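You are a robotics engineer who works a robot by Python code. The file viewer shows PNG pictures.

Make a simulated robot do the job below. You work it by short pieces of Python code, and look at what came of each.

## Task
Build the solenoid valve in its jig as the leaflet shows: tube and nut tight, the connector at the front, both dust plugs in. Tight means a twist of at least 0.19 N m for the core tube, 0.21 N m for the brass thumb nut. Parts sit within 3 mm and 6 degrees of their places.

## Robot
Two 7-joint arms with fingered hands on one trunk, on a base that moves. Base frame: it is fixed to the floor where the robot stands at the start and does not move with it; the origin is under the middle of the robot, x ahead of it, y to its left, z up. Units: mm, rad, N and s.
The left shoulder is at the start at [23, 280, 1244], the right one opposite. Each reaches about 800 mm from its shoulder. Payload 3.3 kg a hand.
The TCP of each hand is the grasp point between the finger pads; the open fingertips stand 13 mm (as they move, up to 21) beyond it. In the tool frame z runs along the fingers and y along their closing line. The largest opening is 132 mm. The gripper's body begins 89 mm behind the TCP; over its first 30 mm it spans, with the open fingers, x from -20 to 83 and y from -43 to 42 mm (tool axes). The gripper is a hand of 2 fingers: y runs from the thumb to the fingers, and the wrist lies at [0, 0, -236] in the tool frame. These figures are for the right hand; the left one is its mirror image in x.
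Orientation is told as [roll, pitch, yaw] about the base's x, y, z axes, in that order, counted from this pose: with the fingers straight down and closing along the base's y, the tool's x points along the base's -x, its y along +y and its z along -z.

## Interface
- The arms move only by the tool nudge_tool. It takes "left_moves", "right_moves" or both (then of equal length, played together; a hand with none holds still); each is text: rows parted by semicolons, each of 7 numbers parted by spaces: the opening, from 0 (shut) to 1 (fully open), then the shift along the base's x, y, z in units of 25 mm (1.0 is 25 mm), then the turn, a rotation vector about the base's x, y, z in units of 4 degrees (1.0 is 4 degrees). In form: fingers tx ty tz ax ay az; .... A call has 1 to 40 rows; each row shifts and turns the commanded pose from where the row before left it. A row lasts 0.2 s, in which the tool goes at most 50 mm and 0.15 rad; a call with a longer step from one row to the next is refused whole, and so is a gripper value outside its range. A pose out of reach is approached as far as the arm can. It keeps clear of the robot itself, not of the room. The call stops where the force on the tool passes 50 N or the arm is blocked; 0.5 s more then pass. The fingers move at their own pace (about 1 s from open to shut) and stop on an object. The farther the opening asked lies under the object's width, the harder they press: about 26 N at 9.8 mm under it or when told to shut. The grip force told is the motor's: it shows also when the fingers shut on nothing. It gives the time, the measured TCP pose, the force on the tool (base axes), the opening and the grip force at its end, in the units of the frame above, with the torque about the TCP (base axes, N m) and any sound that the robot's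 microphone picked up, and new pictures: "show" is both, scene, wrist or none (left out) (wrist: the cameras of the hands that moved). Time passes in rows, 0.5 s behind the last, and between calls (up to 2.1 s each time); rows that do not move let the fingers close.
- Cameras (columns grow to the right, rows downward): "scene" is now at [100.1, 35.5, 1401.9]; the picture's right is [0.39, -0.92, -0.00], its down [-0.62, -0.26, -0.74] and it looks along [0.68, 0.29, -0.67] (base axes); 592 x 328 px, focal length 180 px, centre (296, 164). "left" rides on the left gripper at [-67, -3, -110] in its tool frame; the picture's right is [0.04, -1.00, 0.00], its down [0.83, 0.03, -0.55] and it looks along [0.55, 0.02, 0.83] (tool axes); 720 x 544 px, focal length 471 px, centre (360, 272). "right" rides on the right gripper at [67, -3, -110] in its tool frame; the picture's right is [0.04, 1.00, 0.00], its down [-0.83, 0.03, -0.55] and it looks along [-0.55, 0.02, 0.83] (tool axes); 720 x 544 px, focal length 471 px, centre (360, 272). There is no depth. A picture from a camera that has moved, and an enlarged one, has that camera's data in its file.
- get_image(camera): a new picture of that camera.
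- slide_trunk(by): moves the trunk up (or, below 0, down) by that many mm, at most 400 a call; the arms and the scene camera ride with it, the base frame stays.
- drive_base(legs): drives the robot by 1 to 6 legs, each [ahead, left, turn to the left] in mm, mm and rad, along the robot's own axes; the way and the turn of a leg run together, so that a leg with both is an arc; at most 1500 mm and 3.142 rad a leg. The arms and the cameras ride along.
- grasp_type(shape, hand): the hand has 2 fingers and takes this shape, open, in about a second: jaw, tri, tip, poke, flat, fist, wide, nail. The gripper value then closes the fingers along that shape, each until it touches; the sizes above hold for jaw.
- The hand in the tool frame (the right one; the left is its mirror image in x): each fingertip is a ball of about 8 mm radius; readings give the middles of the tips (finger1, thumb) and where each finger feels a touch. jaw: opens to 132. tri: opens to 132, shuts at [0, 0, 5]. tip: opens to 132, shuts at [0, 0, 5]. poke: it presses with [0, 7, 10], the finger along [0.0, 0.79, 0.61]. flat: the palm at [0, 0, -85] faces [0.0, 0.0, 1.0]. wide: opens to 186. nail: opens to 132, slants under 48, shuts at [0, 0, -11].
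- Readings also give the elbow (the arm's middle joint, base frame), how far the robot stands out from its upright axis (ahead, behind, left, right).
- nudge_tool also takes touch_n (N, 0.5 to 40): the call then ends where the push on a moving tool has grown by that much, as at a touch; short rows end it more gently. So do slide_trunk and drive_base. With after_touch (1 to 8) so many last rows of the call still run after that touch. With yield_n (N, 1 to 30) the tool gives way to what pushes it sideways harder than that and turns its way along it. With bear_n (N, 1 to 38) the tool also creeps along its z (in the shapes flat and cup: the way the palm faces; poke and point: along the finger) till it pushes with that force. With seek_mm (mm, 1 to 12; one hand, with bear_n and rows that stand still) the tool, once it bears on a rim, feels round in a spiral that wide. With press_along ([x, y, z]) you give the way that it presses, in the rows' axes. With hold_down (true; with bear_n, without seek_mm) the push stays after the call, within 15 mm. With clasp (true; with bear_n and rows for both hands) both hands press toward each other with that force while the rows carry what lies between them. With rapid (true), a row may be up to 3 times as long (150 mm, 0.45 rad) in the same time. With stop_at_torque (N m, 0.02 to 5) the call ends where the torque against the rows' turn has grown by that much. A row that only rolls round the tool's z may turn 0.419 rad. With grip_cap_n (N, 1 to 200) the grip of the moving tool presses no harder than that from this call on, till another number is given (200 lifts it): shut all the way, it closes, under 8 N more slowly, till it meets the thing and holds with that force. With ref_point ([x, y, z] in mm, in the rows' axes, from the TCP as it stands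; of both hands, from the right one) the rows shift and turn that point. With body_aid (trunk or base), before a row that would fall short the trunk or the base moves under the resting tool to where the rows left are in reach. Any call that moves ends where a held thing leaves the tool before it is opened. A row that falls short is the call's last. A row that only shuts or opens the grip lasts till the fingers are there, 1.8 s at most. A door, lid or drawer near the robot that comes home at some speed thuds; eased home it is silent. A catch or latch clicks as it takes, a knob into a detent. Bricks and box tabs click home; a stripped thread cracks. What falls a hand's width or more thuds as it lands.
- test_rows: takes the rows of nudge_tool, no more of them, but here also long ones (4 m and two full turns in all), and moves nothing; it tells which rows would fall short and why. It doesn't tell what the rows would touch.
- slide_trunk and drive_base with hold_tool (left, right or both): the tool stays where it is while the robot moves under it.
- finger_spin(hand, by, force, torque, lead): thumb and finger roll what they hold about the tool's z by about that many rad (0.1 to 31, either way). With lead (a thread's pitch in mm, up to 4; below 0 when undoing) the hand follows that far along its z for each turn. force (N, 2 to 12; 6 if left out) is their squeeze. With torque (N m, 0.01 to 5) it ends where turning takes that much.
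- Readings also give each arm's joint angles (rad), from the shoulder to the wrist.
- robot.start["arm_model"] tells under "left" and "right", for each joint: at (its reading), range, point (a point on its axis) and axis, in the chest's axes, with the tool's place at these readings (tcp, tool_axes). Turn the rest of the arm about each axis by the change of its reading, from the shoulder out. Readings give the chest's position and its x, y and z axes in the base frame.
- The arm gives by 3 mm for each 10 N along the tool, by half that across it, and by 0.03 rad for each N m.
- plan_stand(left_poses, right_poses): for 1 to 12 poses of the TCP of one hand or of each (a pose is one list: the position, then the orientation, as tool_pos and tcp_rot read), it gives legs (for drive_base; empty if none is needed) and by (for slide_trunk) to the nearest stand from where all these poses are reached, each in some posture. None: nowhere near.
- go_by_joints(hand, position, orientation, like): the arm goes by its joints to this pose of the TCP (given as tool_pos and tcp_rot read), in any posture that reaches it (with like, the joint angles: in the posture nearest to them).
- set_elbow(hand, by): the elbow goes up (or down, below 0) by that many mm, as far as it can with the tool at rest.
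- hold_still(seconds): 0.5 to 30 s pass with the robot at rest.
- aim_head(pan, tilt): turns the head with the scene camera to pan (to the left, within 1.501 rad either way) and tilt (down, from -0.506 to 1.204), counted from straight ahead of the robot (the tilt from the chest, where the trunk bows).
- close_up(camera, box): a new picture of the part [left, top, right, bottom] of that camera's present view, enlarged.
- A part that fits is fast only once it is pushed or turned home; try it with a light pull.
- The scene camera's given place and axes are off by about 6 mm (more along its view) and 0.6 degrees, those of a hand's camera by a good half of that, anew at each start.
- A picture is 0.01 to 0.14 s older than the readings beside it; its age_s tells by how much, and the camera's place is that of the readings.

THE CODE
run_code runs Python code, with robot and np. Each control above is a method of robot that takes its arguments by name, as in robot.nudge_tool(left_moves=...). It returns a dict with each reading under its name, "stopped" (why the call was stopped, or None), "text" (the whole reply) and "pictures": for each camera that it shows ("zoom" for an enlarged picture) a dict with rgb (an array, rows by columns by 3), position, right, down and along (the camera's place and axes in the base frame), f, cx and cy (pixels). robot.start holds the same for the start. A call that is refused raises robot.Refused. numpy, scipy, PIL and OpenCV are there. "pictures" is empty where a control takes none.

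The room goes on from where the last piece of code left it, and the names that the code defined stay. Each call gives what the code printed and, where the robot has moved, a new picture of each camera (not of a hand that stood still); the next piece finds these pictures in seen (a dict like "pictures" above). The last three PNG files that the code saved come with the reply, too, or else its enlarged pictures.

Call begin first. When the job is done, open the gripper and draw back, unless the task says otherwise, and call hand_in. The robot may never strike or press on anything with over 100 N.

Request:
begin()

```text
The code runs in /workdir/runs/start0.
time: 0.0
left_tool_pos: [282.1, 200.6, 1187.0]
left_tcp_rot: [0.0, 0.0, 0.002]
left_ft_force: [-0.3, 0.3, -0.7]
left_wrist_torque: [-0.03, 0.0, 0.0]
left_gripper_width: 131.8
left_gripper_force: 0.1
left_shape: jaw
left_fingertips: [[0.3, 73.9, 4.3], [-0.7, -75.4, 5.5]]
left_joint angles: [2.543, 0.492, -1.73, 2.044, -1.459, 0.881, -1.607]
left_elbow: [183.4, 391.8, 1461.0]
right_tool_pos: [346.4, -12.3, 1106.3]
right_tcp_rot: [-0.003, 0.003, 0.0]
right_ft_force: [-1.0, -0.3, 0.2]
right_wrist_torque: [0.01, 0.01, -0.01]
right_gripper_width: 132.0
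right_gripper_force: 0.1
right_shape: jaw
right_fingertips: [[0.1, 74.7, 5.0], [0.4, -73.6, 5.4]]
right_joint angles: [2.365, -0.168, -1.946, 1.489, -1.107, 0.805, 1.7]
right_elbow: [230.2, -207.7, 1437.9]
trunk travel left (down, up): [-525.0, 236.0]
robot x, y, heading: [-0.1, -1.0, -0.001]
stands out: [390.0, 280.0, 455.0, 339.0]
chest position: [6.5, 0.8, 1243.6]
chest axes: [[0.9998, 0.0, -0.0178], [0.0, 1.0, -0.0011], [0.0178, 0.0011, 0.9998]]
head pan, tilt: [0.396, 0.735]
at 0 s; pictures: scene, right, left
```

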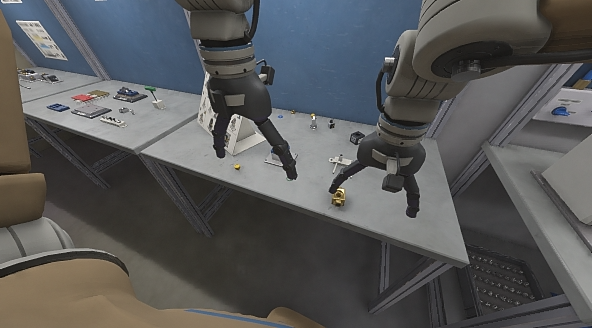

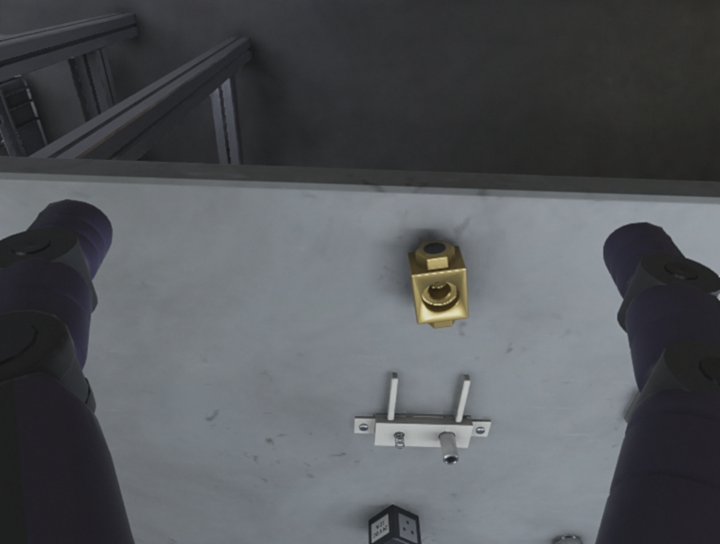

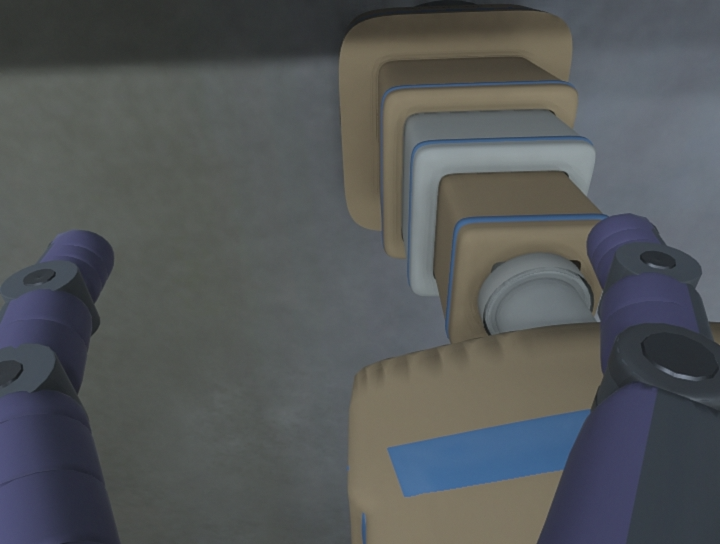

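```python
import json
from PIL import Image
print(robot.start.keys())
print(robot.start["arm_model"])
for k,v in robot.start['pictures'].items():
    print(k,{a:b for a,b in v.items() if a!='rgb'})
r=robot.close_up(camera='scene',box=[190,70,390,220])
Image.fromarray(r['pictures']['zoom']['rgb']).save('a.png')
print(r['text'])
```

```text
dict_keys(['stopped', 'text', 'time', 'left_tool_pos', 'left_tcp_rot', 'left_ft_force', 'left_wrist_torque', 'left_gripper_width', 'left_gripper_force', 'left_shape', 'left_fingertips', 'left_joint angles', 'left_elbow', 'right_tool_pos', 'right_tcp_rot', 'right_ft_force', 'right_wrist_torque', 'right_gripper_width', 'right_gripper_force', 'right_shape', 'right_fingertips', 'right_joint angles', 'right_elbow', 'trunk travel left (down, up)', 'robot x, y, heading', 'stands out', 'chest position', 'chest axes', 'head pan, tilt', 'pictures', 'arm_model'])
{'left': {'at': [2.54242, 0.49166, -1.72997, 2.04378, -1.45875, 0.88191, -1.60675], 'range': [[-1.15192, 2.96706], [-0.40143, 2.56563], [-2.56563, 2.56563], [0.03491, 2.51327], [-1.46608, 1.46608], [-2.00713, 2.00713], [-3.00197, 3.00197]], 'point': [[16.1, 212.8, 1.1], [16.1, 278.8, 1.2], [59.3, 320.0, 65.0], [171.3, 391.4, 222.2], [213.5, 196.1, 230.7], [268.9, 198.1, 186.8], [270.1, 198.2, 131.8]], 'axis': [[0.0, -1.0, -0.0011], [-0.8275, -0.0006, 0.5614], [-0.4949, -0.4713, -0.73], [0.775, 0.1405, -0.6161], [-0.6196, -0.0228, -0.7846], [-0.0369, 0.9993, 0.0], [-0.0201, -0.0008, 0.9998]], 'slides': [False, False, False, False, False, False, False], 'tcp': [273.7, 198.3, -49.5], 'tool_axes': [[-0.9998, -0.0009, -0.0201], [-0.0009, 1.0, 0.0008], [0.0201, 0.0008, -0.9998]]}, 'right': {'at': [2.36527, -0.16738, -1.94674, 1.48807, -1.10584, 0.8039, 1.69995], 'range': [[-1.15192, 2.96706],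 [-0.40143, 2.56563], [-2.56563, 2.56563], [0.03491, 2.51327], [-1.46608, 1.46608], [-2.00713, 2.00713], [-3.00197, 3.00197]], 'point': [[16.1, -215.6, 0.7], [16.1, -281.6, 0.6], [76.2, -267.1, 62.3], [221.0, -207.3, 195.8], [281.8, -21.0, 155.8], [333.3, -14.4, 107.7], [334.4, -14.4, 52.7]], 'axis': [[0.0, -1.0, -0.0011], [0.7157, 0.0008, -0.6984], [0.6887, 0.1659, 0.7059], [-0.7084, 0.3613, 0.6063], [0.6735, 0.0894, 0.7337], [-0.1291, 0.9916, -0.0023], [0.02, 0.0003, -0.9998]], 'slides': [False, False, False, False, False, False, False], 'tcp': [338.0, -14.4, -128.6], 'tool_axes': [[-0.9998, -0.0004, -0.02], [-0.0004, 1.0, 0.0003], [0.02, 0.0003, -0.9998]]}}
scene {'position': array([ 100.1,   35.5, 1401.9]), 'right': array([ 3.866e-01, -9.222e-01, -2.000e-04]), 'down': array([-0.6211, -0.2602, -0.7393]), 'along': array([ 0.6818,  0.2859, -0.6734]), 'f': 180.5, 'cx': 296.0, 'cy': 164.0, 'age_s': 0.11}
right {'position': array([ 277.5,  -13.7, 1216.4]), 'right': array([-0.0413,  0.9991, -0.0015]), 'down': array([0.8334, 0.0353, 0.5516]), 'along': array([ 0.5512,  0.0215, -0.8341]), 'f': 471.3, 'cx': 360.0, 'cy': 272.0, 'age_s': 0.128}
left {'position': array([ 350.7,  198.8, 1297. ]), 'right': array([-0.0401, -0.9992,  0.0021]), 'down': array([-0.8317,  0.0345,  0.5543]), 'along': array([-0.5539,  0.0205, -0.8324]), 'f': 471.3, 'cx': 360.0, 'cy': 272.0, 'age_s': 0.121}
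2.19 times; it has an f, cx and cy of its own
at 0 s; pictures: a.png
```

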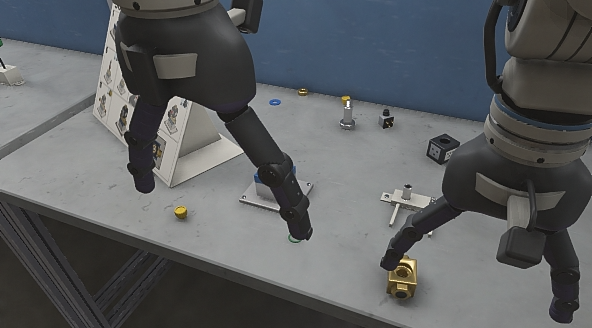

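```python
from scipy.spatial.transform import Rotation as Rot
import cv2
R0=np.diag([-1.,1,-1])
S={'last':robot.start}
def upd(r):
    if 'right_tool_pos' in r or 'left_tool_pos' in r:
        d=dict(S['last']); d.update(r); S['last']=d
    return r
def rpy2R(rpy): return Rot.from_euler('xyz',rpy).as_matrix()@R0
def R2rpy(R): return Rot.from_matrix(R@R0.T).as_euler('xyz')
def pose(h):
    r=S['last']; return np.array(r[h+'_tool_pos'],float), rpy2R(r[h+'_tcp_rot'])
G={'left':1.0,'right':1.0}
def rows_txt(rows): return '; '.join(' '.join('%.4f'%x for x in r) for r in rows)
def mkrows(g,dp,rv=(0,0,0),step=30,astep=0.12,n=None):
    dp=np.array(dp,float); rv=np.array(rv,float)
    if n is None: n=int(max(1,np.ceil(np.linalg.norm(dp)/step),np.ceil(np.linalg.norm(rv)/astep)))
    return [[g,*(dp/n/25),*(np.degrees(rv)/n/4)] for i in range(n)]
def brief(r,h):
    print(h,'t',r.get('time'),'pos',r.get(h+'_tool_pos'),'rot',r.get(h+'_tcp_rot'),'F',r.get(h+'_ft_force'),'T',r.get(h+'_wrist_torque'),'w',r.get(h+'_gripper_width'),'gf',r.get(h+'_gripper_force'),'stop',r.get('stopped'))
def nudge(h,rows,quiet=False,**kw):
    r=upd(robot.nudge_tool(**{h+'_moves':rows_txt(rows)},**kw))
    G[h]=rows[-1][0]
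    if not quiet: brief(r,h)
    return r
def rel(h,dp,rv=(0,0,0),g=None,step=30,astep=0.12,n=None,**kw):
    if g is None: g=G[h]
    return nudge(h,mkrows(g,dp,rv,step,astep,n),**kw)
def goto(h,p=None,R=None,g=None,step=30,astep=0.12,n=None,**kw):
    p0,Rc=pose(h)
    dp=np.zeros(3) if p is None else np.array(p,float)-p0
    rv=np.zeros(3) if R is None else Rot.from_matrix(R@Rc.T).as_rotvec()
    return rel(h,dp,rv,g,step,astep,n,**kw)
def save(pic,name):
    Image.fromarray(pic['rgb']).save(name)
def img(cam,name=None):
    p=robot.get_image(camera=cam)['pictures'][cam]
    if name: save(p,name)
    return p
def zoom(cam,box,name=None):
    p=robot.close_up(camera=cam,box=[int(b) for b in box])['pictures']['zoom']
    if name: save(p,name)
    return p
def ray(p,u,v):
    d=np.array(p['along'])+np.array(p['right'])*(u-p['cx'])/p['f']+np.array(p['down'])*(v-p['cy'])/p['f']
    return np.array(p['position'],float),d/np.linalg.norm(d)
def onz(p,u,v,z):
    o,d=ray(p,u,v); return o+d*(z-o[2])/d[2]
def proj(p,X):
    d=np.array(X,float)-p['position']; z=d@p['along']
    return np.array([p['cx']+p['f']*(d@p['right'])/z,p['cy']+p['f']*(d@p['down'])/z])
def tri(*obs):
    A=np.zeros((3,3));b=np.zeros(3);rs=[]
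    for p,u,v in obs:
        o,d=ray(p,u,v);M=np.eye(3)-np.outer(d,d);A+=M;b+=M@o;rs.append((o,M))
    X=np.linalg.solve(A,b)
    return X,[round(float(np.linalg.norm(M@(X-o))),2) for o,M in rs]
np.set_printoptions(precision=3,suppress=True)
P0=robot.start['pictures']
print(tri((P0['scene'],338.5,195.5),(P0['right'],439,293)))
r=rel('left',[-30,220,60])
r=rel('right',[-30,-150,80])
print(r['text'])
```

```text
(array([463.764,  47.618, 959.955]), [1.88, 1.88])
left t 2.1 pos [268.2, 314.1, 1218.3] rot [0.0, 0.002, 0.002] F [0.1, -0.2, 0.1] T [0.05, -0.03, -0.01] w 131.8 gf 0.0 stop None
right t 4.3 pos [315.5, -163.1, 1186.1] rot [-0.003, 0.003, 0.0] F [-0.2, -0.2, 0.1] T [-0.01, 0.0, 0.0] w 132.0 gf 0.0 stop None
time: 4.3
left_tool_pos: [268.4, 313.9, 1218.4]
left_tcp_rot: [0.0, 0.002, 0.001]
left_ft_force: [-0.6, -0.1, -0.7]
left_wrist_torque: [0.02, -0.01, -0.02]
left_gripper_width: 131.8
left_gripper_force: 0.0
left_shape: jaw
left_fingertips: [[0.3, 73.9, 4.3], [-0.7, -75.4, 5.5]]
left_joint angles: [2.967, 0.653, -2.262, 2.047, -1.463, 1.014, -2.08]
left_elbow: [88.0, 439.2, 1478.6]
right_tool_pos: [315.5, -163.1, 1186.1]
right_tcp_rot: [-0.003, 0.003, 0.0]
right_ft_force: [-0.2, -0.2, 0.1]
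right_wrist_torque: [-0.01, 0.0, 0.0]
right_gripper_width: 132.0
right_gripper_force: 0.0
right_shape: jaw
right_fingertips: [[0.1, 74.7, 5.0], [0.4, -73.6, 5.4]]
right_joint angles: [2.616, 0.309, -1.953, 1.866, -1.255, 0.922, 1.511]
right_elbow: [179.7, -343.8, 1484.6]
right joints allow a turn about the tool's z of: [1.396, -4.712]
trunk travel left (down, up): [-525.0, 236.0]
robot x, y, heading: [-0.1, -1.0, -0.001]
stands out: [359.0, 280.0, 514.0, 404.0]
chest position: [6.3, 1.4, 1243.1]
chest axes: [[0.9999, 0.0, -0.0172], [0.0, 1.0, -0.0006], [0.0172, 0.0006, 0.9999]]
head pan, tilt: [0.396, 0.735]
at 4 s; pictures: scene, right, left
```

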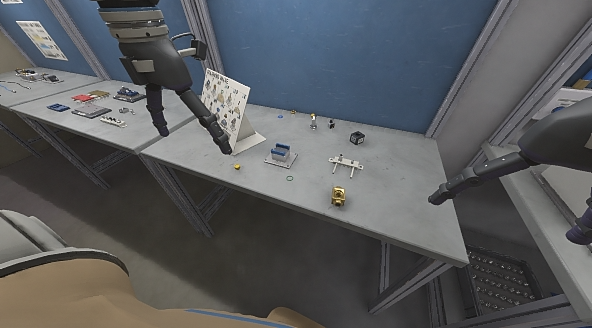

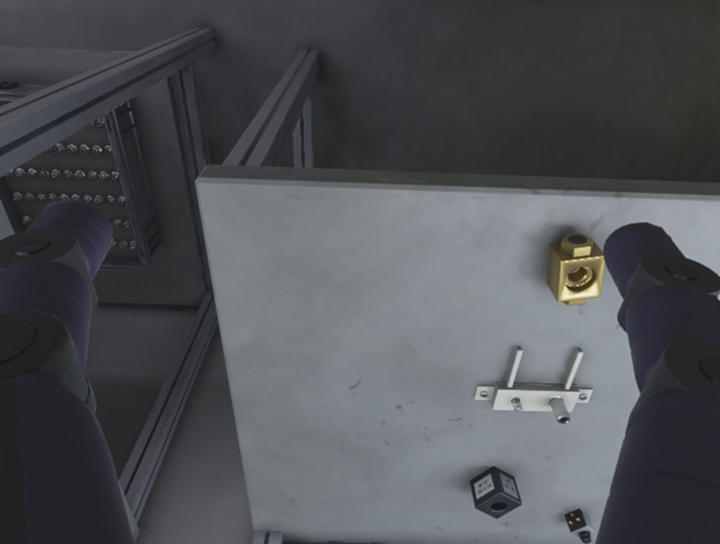

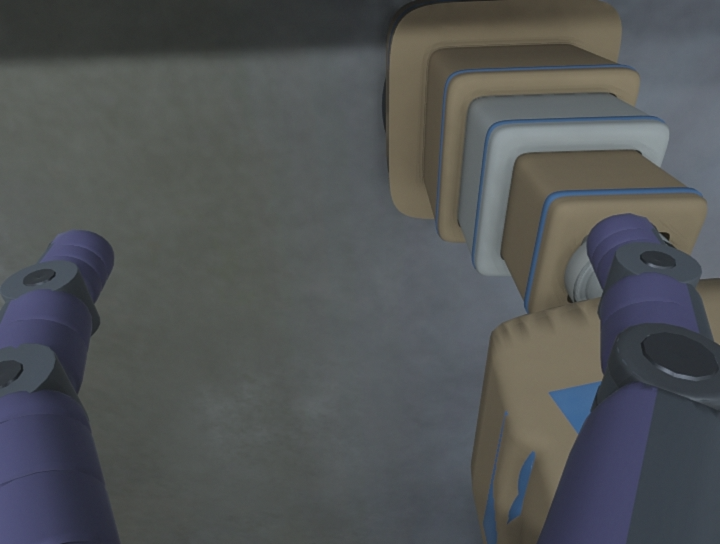

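```python
z1=zoom('scene',[180,60,290,160],'a.png')
z2=zoom('scene',[220,130,330,200],'b.png')
z3=zoom('scene',[270,100,380,170],'c.png')
print(z1['rgb'].shape)
```

```text
(328, 592, 3)
at 4 s; pictures: a.png, b.png, c.png
```

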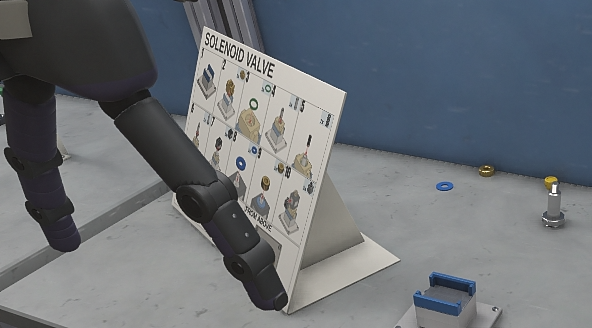

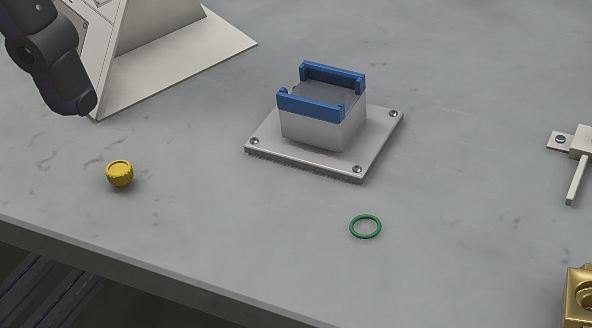

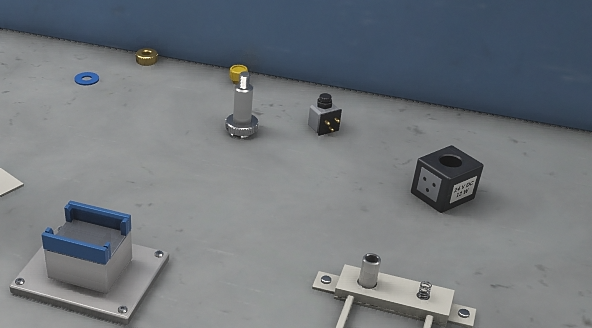

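```python
sc=seen['scene']; rr=seen['right']
print(tri((P0['right'],363,427),(rr,484,394),(sc,332,160)))
print(tri((P0['right'],481,429),(rr,584,397),(sc,360,167)))
for n,(p,u,v) in dict(leafBR=(z1,287,313),leafBL=(z1,172,203),jig=(z2,325,140),oring=(z2,365,226),plug=(z2,119,182),washer=(z3,87,78),nut=(z3,146,60),plug2=(z3,238,77),tube=(z3,241,131),conn=(z3,325,128),coil=(z3,447,195)).items():
    print(n,onz(p,u,v,925))
print(robot.plan_stand(left_poses=[[330,520,1130,0,-1.5,0]]))
p,R=pose('left')
print(robot.test_rows(left_moves=rows_txt(mkrows(1,np.array([330,500,1130])-p,[0,-1.5,0])))['text'])
```

```text
(array([774.094,  59.203, 822.005]), [49.09, 22.17, 70.13])
(array([ 495.582,   26.63 , 1058.926]), [35.2, 21.11, 15.11])
leafBR [529.209 501.646 925.   ]
leafBL [685.895 847.015 925.   ]
jig [582.264 302.139 925.   ]
oring [503.306 228.945 925.   ]
plug [470.651 433.768 925.   ]
washer [907.608 467.181 925.   ]
nut [976.451 421.289 925.   ]
plug2 [978.577 303.897 925.   ]
tube [864.702 261.646 925.   ]
conn [905.539 180.016 925.   ]
coil [829.534  39.316 925.   ]
{'stopped': None, 'text': 'legs: []\nby: 0.0', 'legs': [], 'by': 0.0, 'pictures': {}}
left hand would fall short: row 1, 2, 3, 4, 5, 6, 7, 8, 9, 10, 11, 12, 13 (row 1: joint 1, 5 at its end (1 is at the shoulder); short by 16.0 mm and 0.105 rad; another posture of the arm reaches the last pose; with body_aid the robot looks for a place from which the rows are in reach)
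left fingertips at the last pose, as now bent (base frame): [[333.0, 575.0, 1130.0], [333.0, 426.0, 1130.0]]
at 4 s; pictures: scene
```

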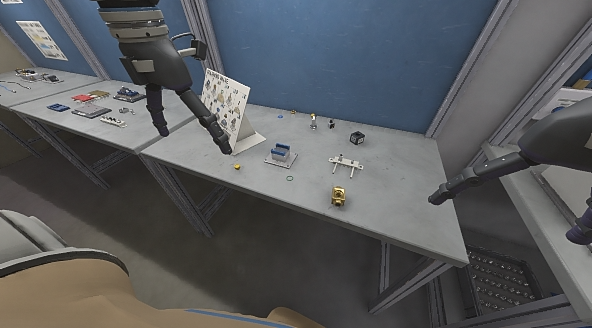

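```python
print(tri((P0['right'],363,427),(rr,484,394),(z3,464,313)))
print(tri((P0['right'],481,429),(rr,584,397),(z3,326,279)))
try:
    r=upd(robot.go_by_joints(hand='left',position=[300,520,1150],orientation=[0,-1.5,0.3]))
    print(r['text'])
except robot.Refused as e: print(e)
```

```text
(array([678.913,   1.984, 904.25 ]), [5.44, 2.4, 7.05])
(array([671.492, 120.526, 909.391]), [6.41, 1.88, 6.55])
it found no way there; nothing moved
at 4 s; pictures: scene
```

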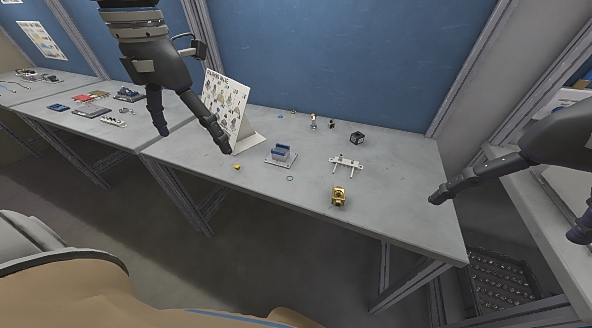

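```python
from scipy.optimize import least_squares
AM=robot.start['arm_model']
def chest():
    r=S['last']; return np.array(r['chest position'],float), np.array(r['chest axes'],float).T
def fk_c(h,q,allpts=False):
    m=AM[h]; R=np.eye(3); t=np.zeros(3); pts=[]
    for i in range(7):
        a=np.array(m['axis'][i]); a=a/np.linalg.norm(a); p=np.array(m['point'][i])
        pts.append(R@p+t)
        Ri=Rot.from_rotvec(a*(q[i]-m['at'][i])).as_matrix(); ti=p-Ri@p
        t=R@ti+t; R=R@Ri
    P=R@np.array(m['tcp'])+t; RR=R@np.array(m['tool_axes']).T
    return (P,RR,pts) if allpts else (P,RR)
def fk(h,q,ch=None):
    c,C=ch or chest(); P,R=fk_c(h,q); return c+C@P, C@R
def ik(h,p,R,q0=None,ch=None,w=0.5):
    m=AM[h]; lo,hi=np.array(m['range']).T; mid=(lo+hi)/2
    if q0 is None: q0=np.array(S['last'][h+'_joint angles'])
    q0=np.clip(q0,lo+1e-3,hi-1e-3)
    def f(q):
        P,RR=fk(h,q,ch)
        return np.r_[P-p,300*Rot.from_matrix(RR@R.T).as_rotvec(),w*((q-mid)/((hi-lo)/2))**3]
    s=least_squares(f,q0,bounds=(lo,hi),max_nfev=80)
    e=f(s.x); return s.x,float(np.linalg.norm(e[:6])),float(np.min(np.minimum(s.x-lo,hi-s.x)))
for h in ['left','right']:
    print(fk(h,S['last'][h+'_joint angles']),pose(h))
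rng=np.random.default_rng(0)
def iks(h,p,R,n=8,ch=None):
    lo,hi=np.array(AM[h]['range']).T; out=[]
    for i in range(n):
        q,e,mg=ik(h,np.array(p,float),R,None if i==0 else lo+(hi-lo)*rng.random(7),ch)
        if e<3 and not any(np.abs(q-o[0]).max()<0.2 for o in out): out.append((q,e,mg))
    return out
for p,rpy in [([300,520,1150],[0,-1.5,.3]),([400,450,1150],[0,-1.5,0.3]),([450,350,1150],[0,-1.3,0.6]),([450,300,1050],[0,0,0]),([450,300,1050],[0,0,-1.57]),([450,300,1050],[0,0,3.14])]:
    print(p,rpy)
    for o in iks('left',p,rpy2R(rpy)): print('   ',o)
```

```text
(array([ 263.835,  313.504, 1220.066]), array([[-1.   , -0.002,  0.001],
       [-0.002,  1.   , -0.   ],
       [-0.001, -0.   , -1.   ]])) (array([ 268.4,  313.9, 1218.4]), array([[-1.   , -0.001, -0.002],
       [-0.001,  1.   , -0.   ],
       [ 0.002,  0.   , -1.   ]]))
(array([ 311.19, -163.52, 1188.93]), array([[-1.   , -0.001, -0.001],
       [-0.001,  1.   , -0.001],
       [ 0.001, -0.001, -1.   ]])) (array([ 315.5, -163.1, 1186.1]), array([[-1.   , -0.   , -0.003],
       [ 0.   ,  1.   , -0.003],
       [ 0.003, -0.003, -1.   ]]))
[300, 520, 1150] [0, -1.5, 0.3]
[400, 450, 1150] [0, -1.5, 0.3]
[450, 350, 1150] [0, -1.3, 0.6]
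[450, 300, 1050] [0, 0, 0]
    (array([ 2.218,  0.428, -2.331,  1.458, -1.175,  0.616, -2.209]), 0.0011181188310812966, 0.23476396966195212)
    (array([ 2.254, -0.315,  2.397,  1.493,  1.036,  0.672, -1.093]), 0.001690944440267337, 0.08613237752700859)
[450, 300, 1050] [0, 0, -1.57]
    (array([ 2.187,  0.446, -2.264,  1.439, -1.242,  0.584,  2.473]), 0.0007651145390959914, 0.2239522631649309)
[450, 300, 1050] [0, 0, 3.14]
    (array([ 2.206,  0.435, -2.305,  1.452, -1.201,  0.603,  0.919]), 0.0008872811723896856, 0.2608906092451786)
    (array([ 2.265, -0.308,  2.421,  1.5  ,  1.007,  0.682,  2.032]), 0.001635705427949111, 0.09373214353994264)
at 4 s; pictures: none, as the robot has not moved
```

```python
scA=seen['scene']; zA=(z1,z2,z3)
r=upd(robot.drive_base(legs=[[0,230,0]])); print(r['text'])
for p,rpy in [([400,700,1200],[0,0.6,3.14]),([400,700,1200],[0,0.0,3.14]),([400,650,1150],[0,0.6,3.14]),([400,750,1150],[0,0.7,3.0])]:
    print(p,rpy)
    for o in iks('left',p,rpy2R(rpy)): print('   ',o)
```

```text
time: 6.5
left_tool_pos: [267.9, 547.5, 1217.8]
left_tcp_rot: [-0.002, 0.002, 0.002]
left_ft_force: [0.0, 0.8, -0.8]
left_wrist_torque: [-0.02, 0.0, 0.01]
left_gripper_width: 131.8
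left_gripper_force: 0.0
left_shape: jaw
left_fingertips: [[0.3, 73.9, 4.3], [-0.7, -75.4, 5.5]]
left_joint angles: [2.965, 0.654, -2.262, 2.047, -1.463, 1.012, -2.082]
left_elbow: [86.6, 674.7, 1477.7]
right_tool_pos: [314.8, 70.0, 1186.7]
right_tcp_rot: [-0.004, 0.003, 0.002]
right_ft_force: [-0.7, 0.8, 1.2]
right_wrist_torque: [0.0, 0.01, 0.02]
right_gripper_width: 132.0
right_gripper_force: 0.1
right_shape: jaw
right_fingertips: [[0.1, 74.7, 5.0], [0.4, -73.6, 5.4]]
right_joint angles: [2.618, 0.309, -1.951, 1.868, -1.255, 0.922, 1.513]
right_elbow: [178.5, -111.1, 1481.6]
trunk travel left (down, up): [-525.0, 236.0]
robot x, y, heading: [-1.2, 228.2, 0.001]
stands out: [359.0, 280.0, 515.0, 403.0]
chest position: [4.8, 232.9, 1242.9]
chest axes: [[0.9999, 0.0014, -0.0172], [-0.0014, 1.0, -0.0014], [0.0172, 0.0014, 0.9999]]
head pan, tilt: [0.396, 0.735]
[400, 700, 1200] [0, 0.6, 3.14]
    (array([ 2.937,  1.214, -2.311,  1.925, -1.466,  0.22 ,  0.627]), 0.0046137263099699745, 2.220446049250313e-16)
    (array([ 0.134,  2.194,  0.187,  1.98 , -1.008,  0.356,  0.723]), 0.0005321311015598944, 0.3720796044439463)
    (array([ 2.668, -0.105,  1.925,  1.969,  1.112,  0.33 ,  1.284]), 0.0009508568657771186, 0.29639911859807233)
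[400, 700, 1200] [0, 0.0, 3.14]
[400, 650, 1150] [0, 0.6, 3.14]
    (array([ 2.586,  1.259, -1.997,  2.172, -1.466,  0.076,  0.889]), 0.0024209244601190345, 9.769962616701378e-15)
    (array([-0.011,  2.148,  0.306,  2.2  , -0.984,  0.151,  0.941]), 0.0009035103796226642, 0.3130538662055571)
    (array([ 2.616, -0.226,  2.032,  2.197,  1.045,  0.143,  1.228]), 0.0019007220423498945, 0.17522742642007266)
[400, 750, 1150] [0, 0.7, 3.0]
    (array([ 0.413,  2.014, -0.255,  1.934, -0.852,  0.29 ,  0.347]), 0.0002567120122700646, 0.5512611591921339)
at 6 s; pictures: scene, right, left
```

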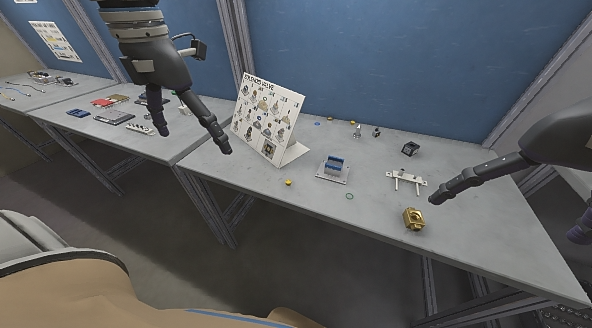

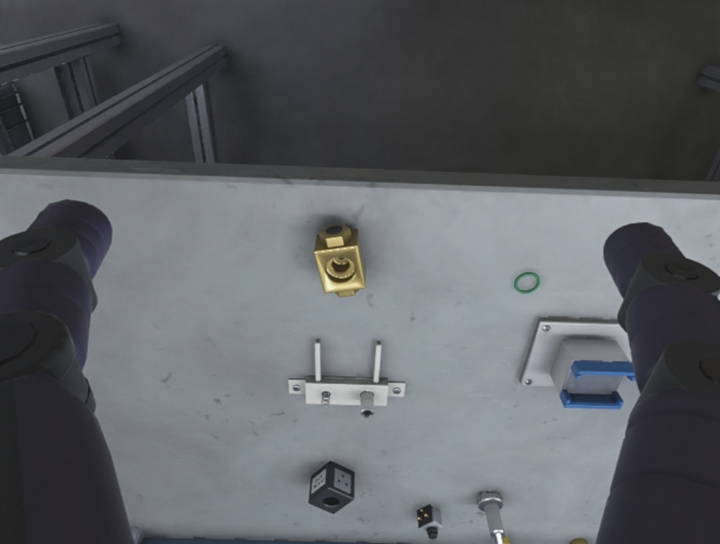

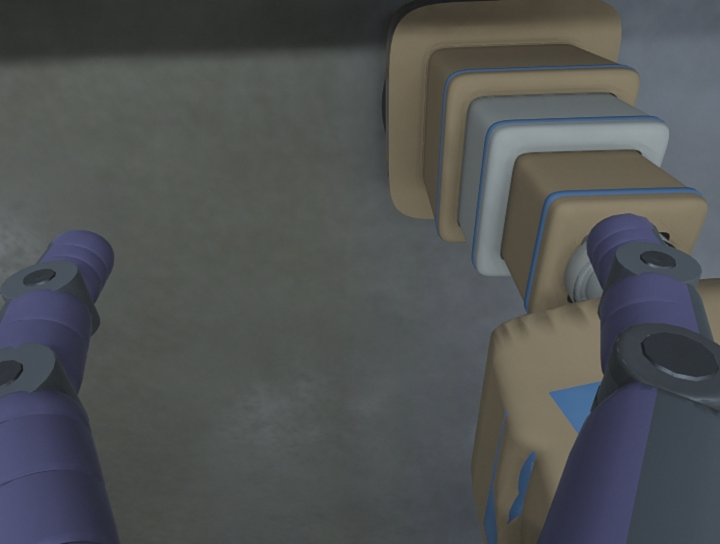

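```python
scB=seen['scene']; rB=seen['right']
def up(p,name,k=2):
    Image.fromarray(p['rgb']).resize((p['rgb'].shape[1]*k,p['rgb'].shape[0]*k),Image.LANCZOS).save(name)
l1=zoom('scene',[222,70,320,124]); up(l1,'a.png')
l2=zoom('scene',[222,114,320,168]); up(l2,'b.png')
l3=zoom('scene',[300,105,400,160]); up(l3,'c.png')
print(tri((scB,349.5,196),(rB,527,282),(z2,365,226)))
```

```text
(array([517.985, 244.197, 904.481]), [5.38, 7.87, 7.4])
at 6 s; pictures: a.png, b.png, c.png
```

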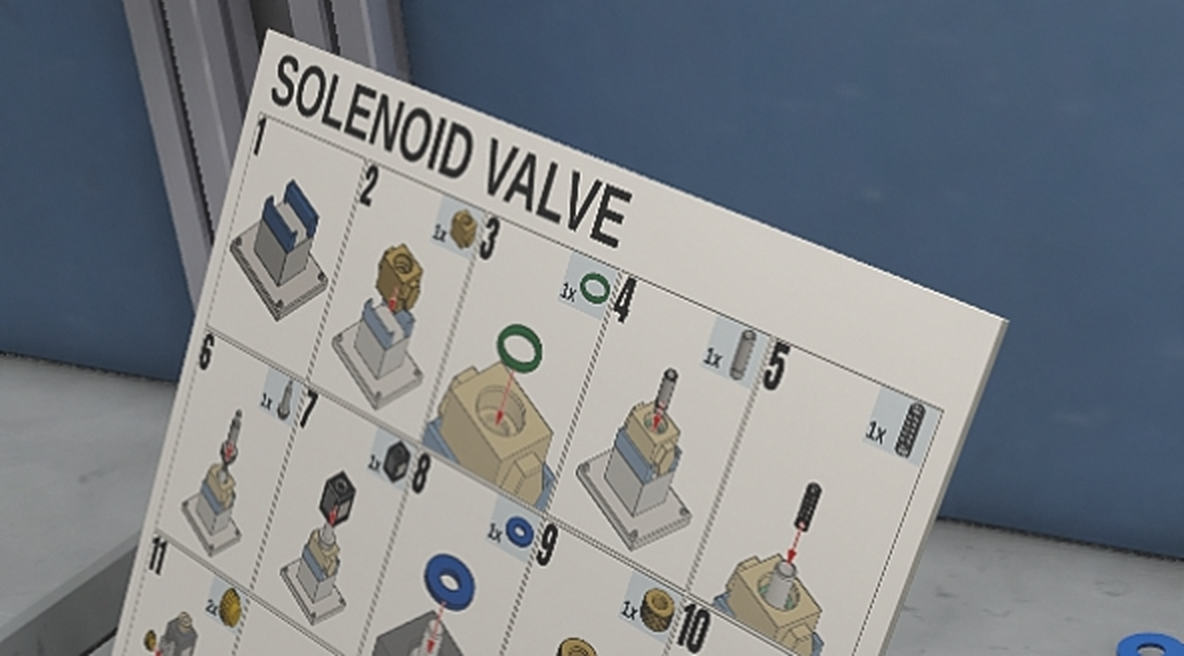

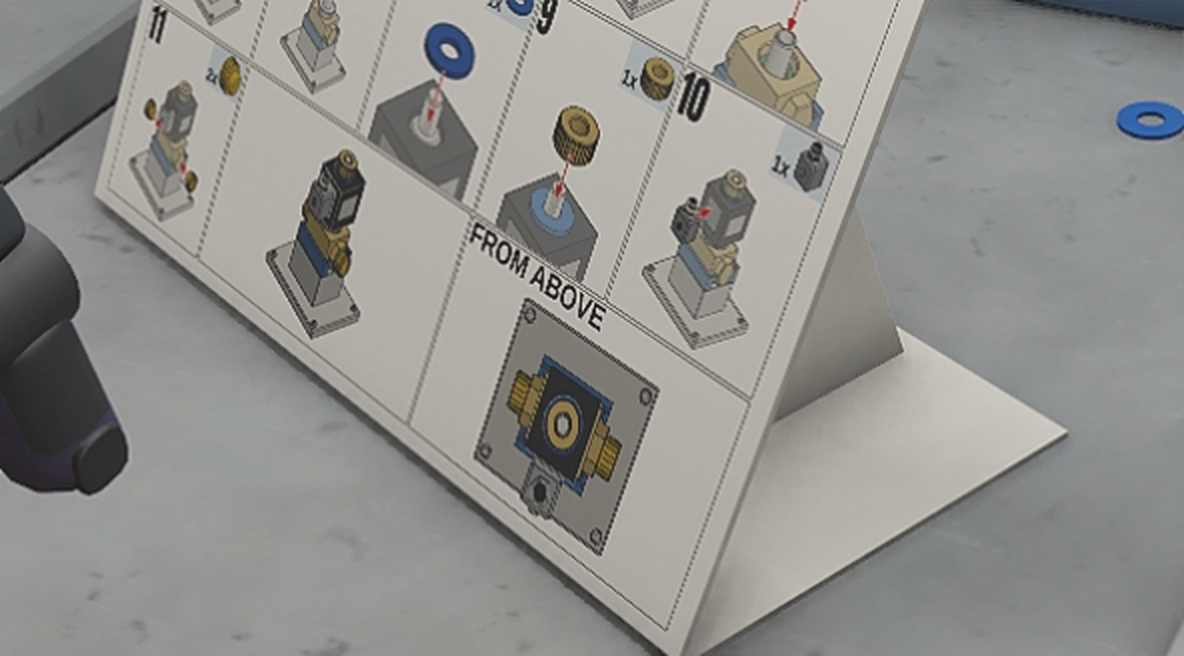

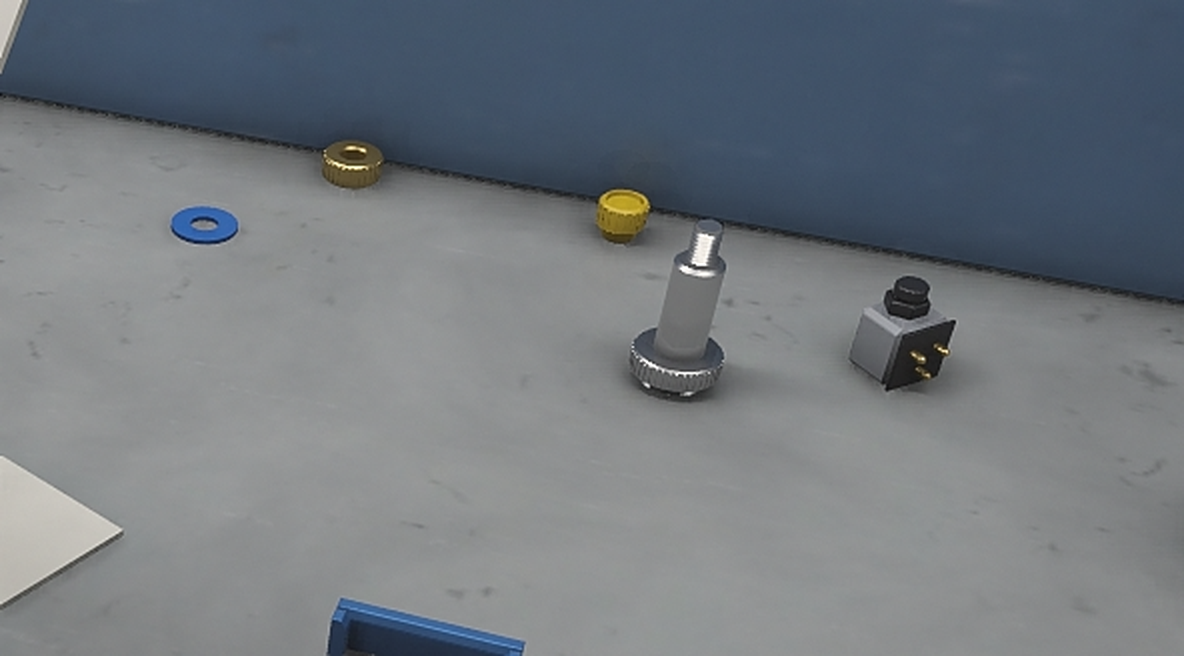

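```python
p,R=pose('left')
rows=mkrows(1,[50,0,-30],[0,0,3.1],astep=0.14)
print(robot.test_rows(left_moves=rows_txt(rows))['text'])
rows2=mkrows(1,[70,130,0],[0,-0.6,0])
print(robot.test_rows(left_moves=rows_txt(rows+rows2))['text'])
```

```text
every row is in reach
left fingertips at the last pose, as now bent (base frame): [[315.0, 472.0, 1183.0], [321.0, 621.0, 1183.0]]
every row is in reach
left fingertips at the last pose, as now bent (base frame): [[389.0, 602.0, 1182.0], [394.0, 751.0, 1185.0]]
at 6 s; pictures: scene
```

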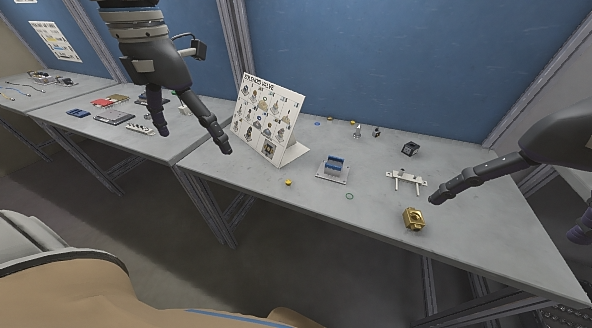

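```python
r=nudge('left',rows+rows2)
L=img('left')
def rot180(p,name,k=1):
    im=Image.fromarray(p['rgb']).rotate(180)
    if k!=1: im=im.resize((int(im.width*k),int(im.height*k)),Image.LANCZOS)
    im.save(name)
rot180(L,'a.png',1.5)
```

```text
left t 12.7 pos [389.8, 673.4, 1188.0] rot [-0.029, 0.597, 3.098] F [1.0, -0.4, -0.7] T [0.02, 0.02, 0.0] w 131.8 gf 0.0 stop None
at 13 s; pictures: scene, left, a.png
```

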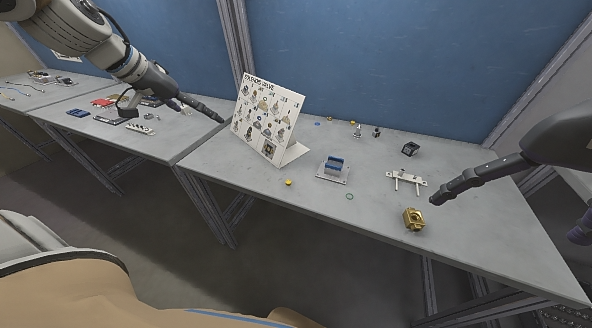

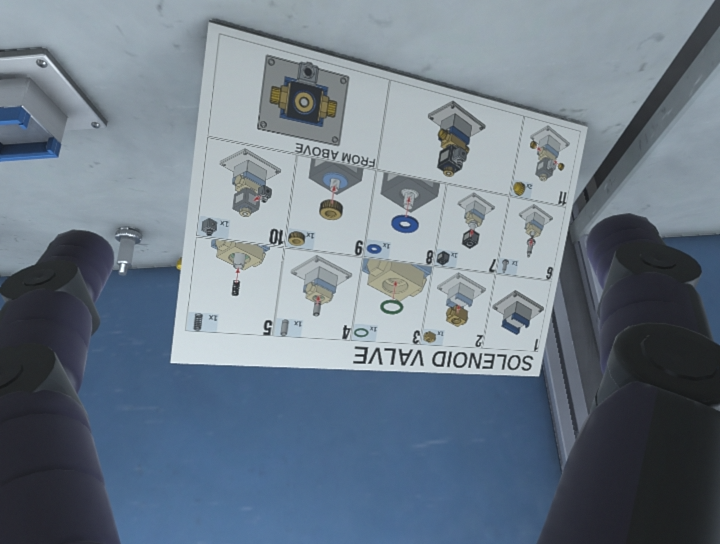

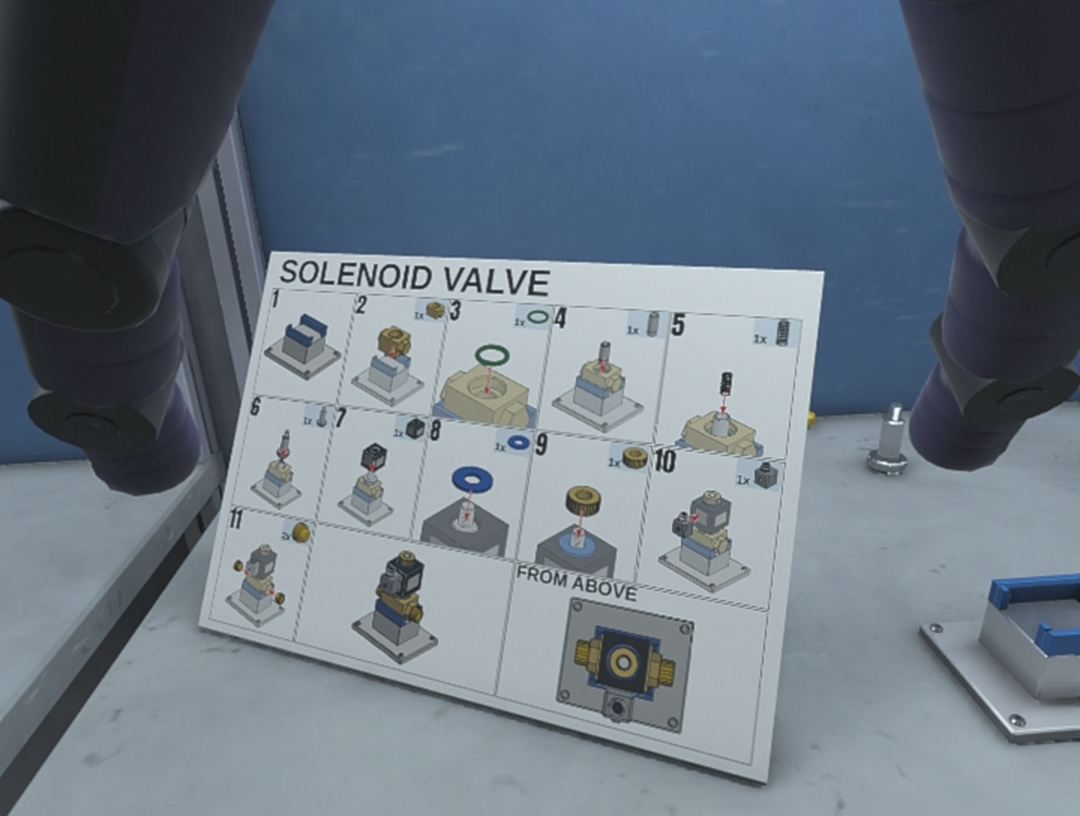

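```python
rot180(zoom('left',[415,250,555,356]),'a.png',1.5)
rot180(zoom('left',[270,235,430,356]),'b.png',1.5)
rot180(zoom('left',[175,140,335,340]),'c.png',1.5)
```

```text
at 13 s; pictures: a.png, b.png, c.png
```

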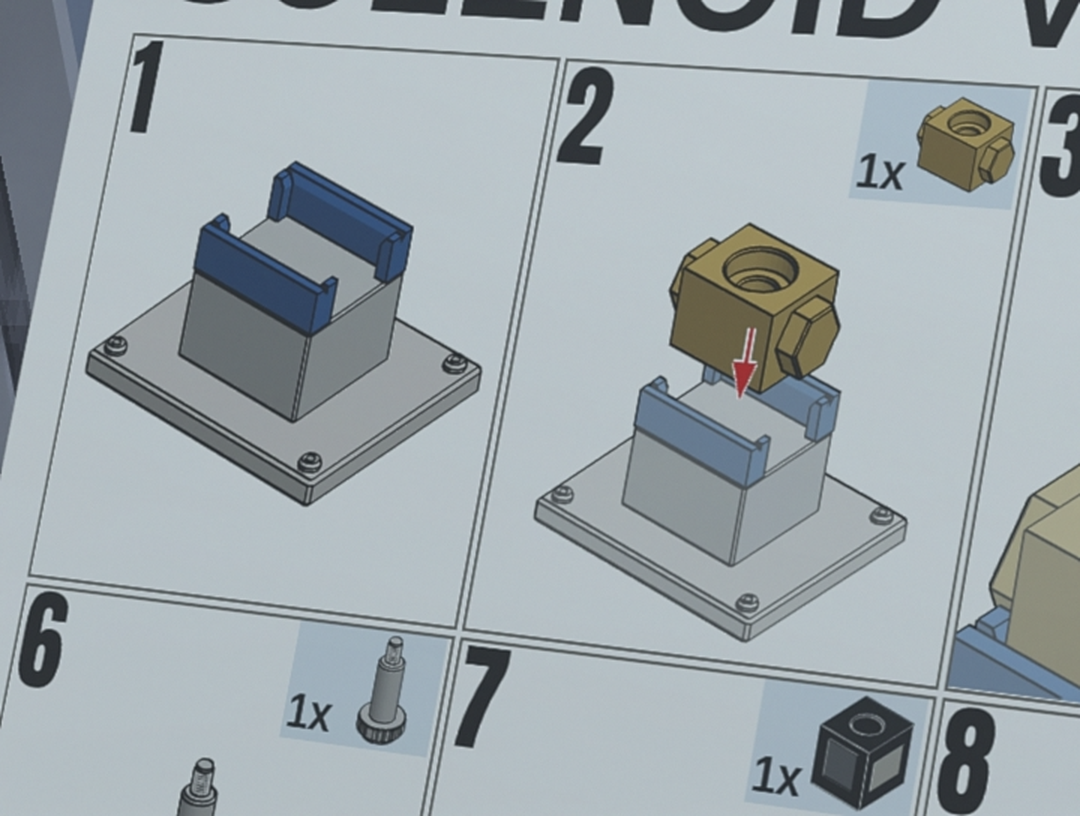

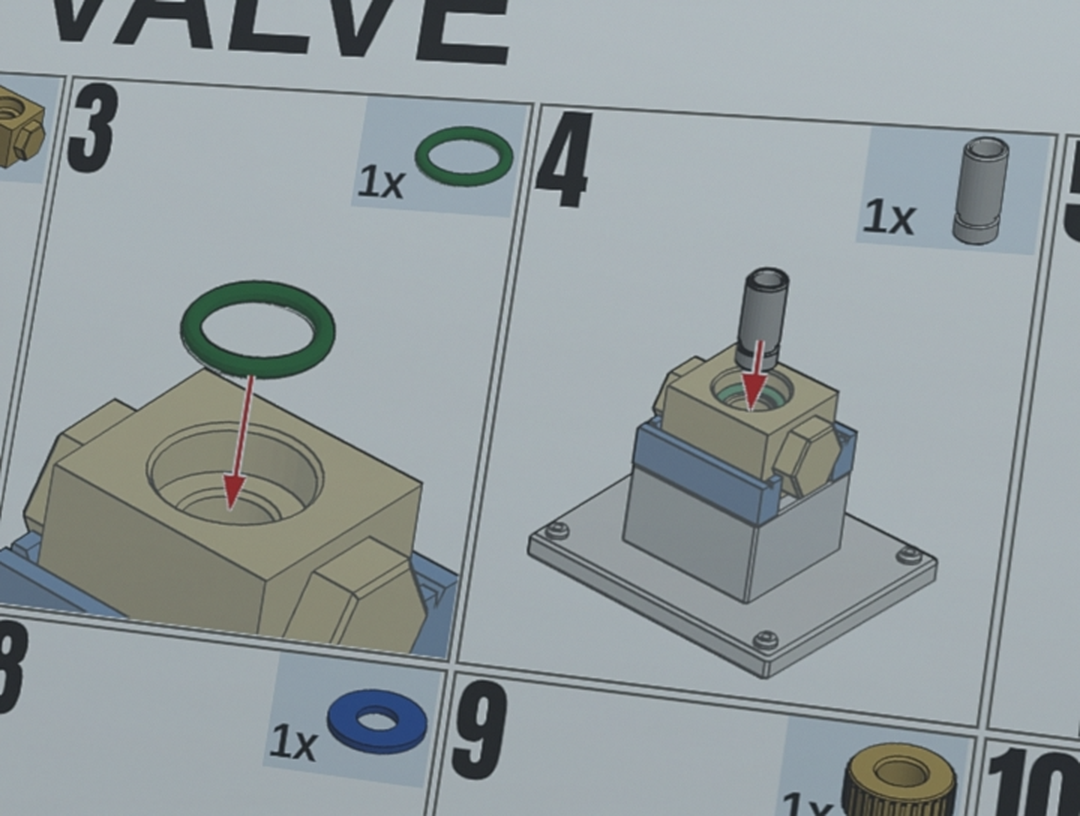

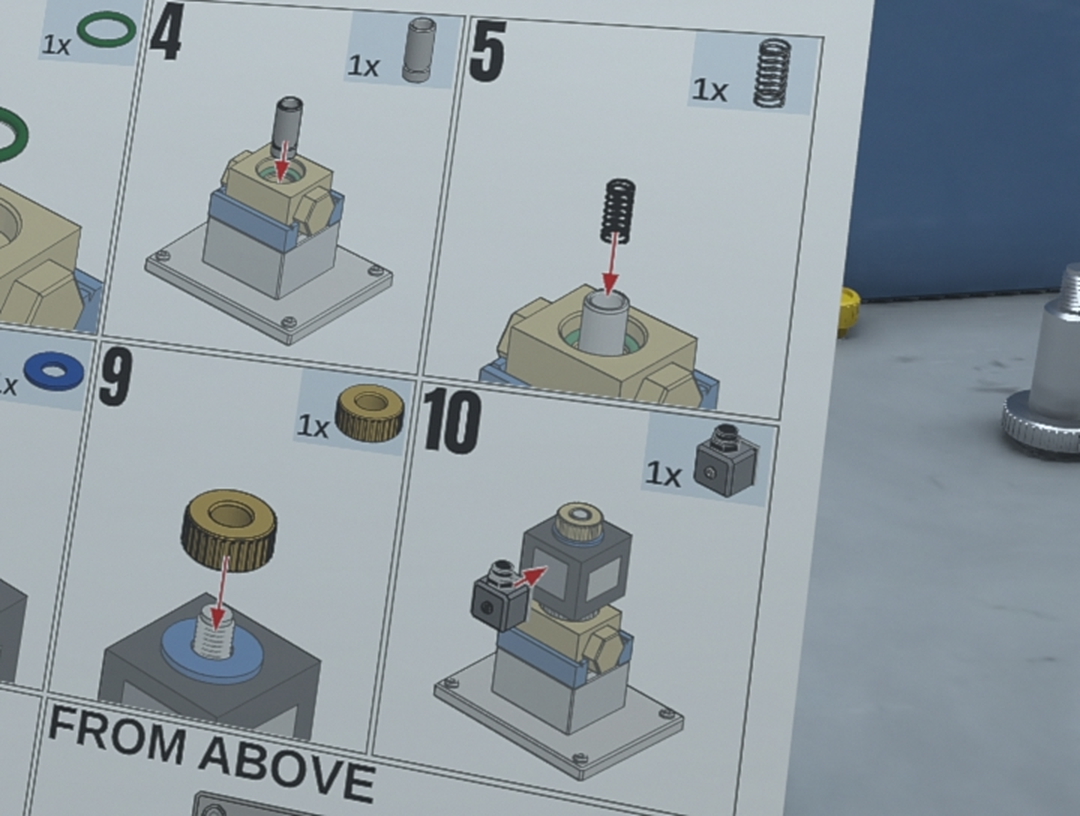

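```python
rot180(zoom('left',[430,170,570,276]),'a.png',1.5)
rot180(zoom('left',[410,85,585,210]),'b.png',1.5)
rot180(zoom('left',[230,45,380,158]),'c.png',1.5)
```

```text
at 13 s; pictures: a.png, b.png, c.png
```

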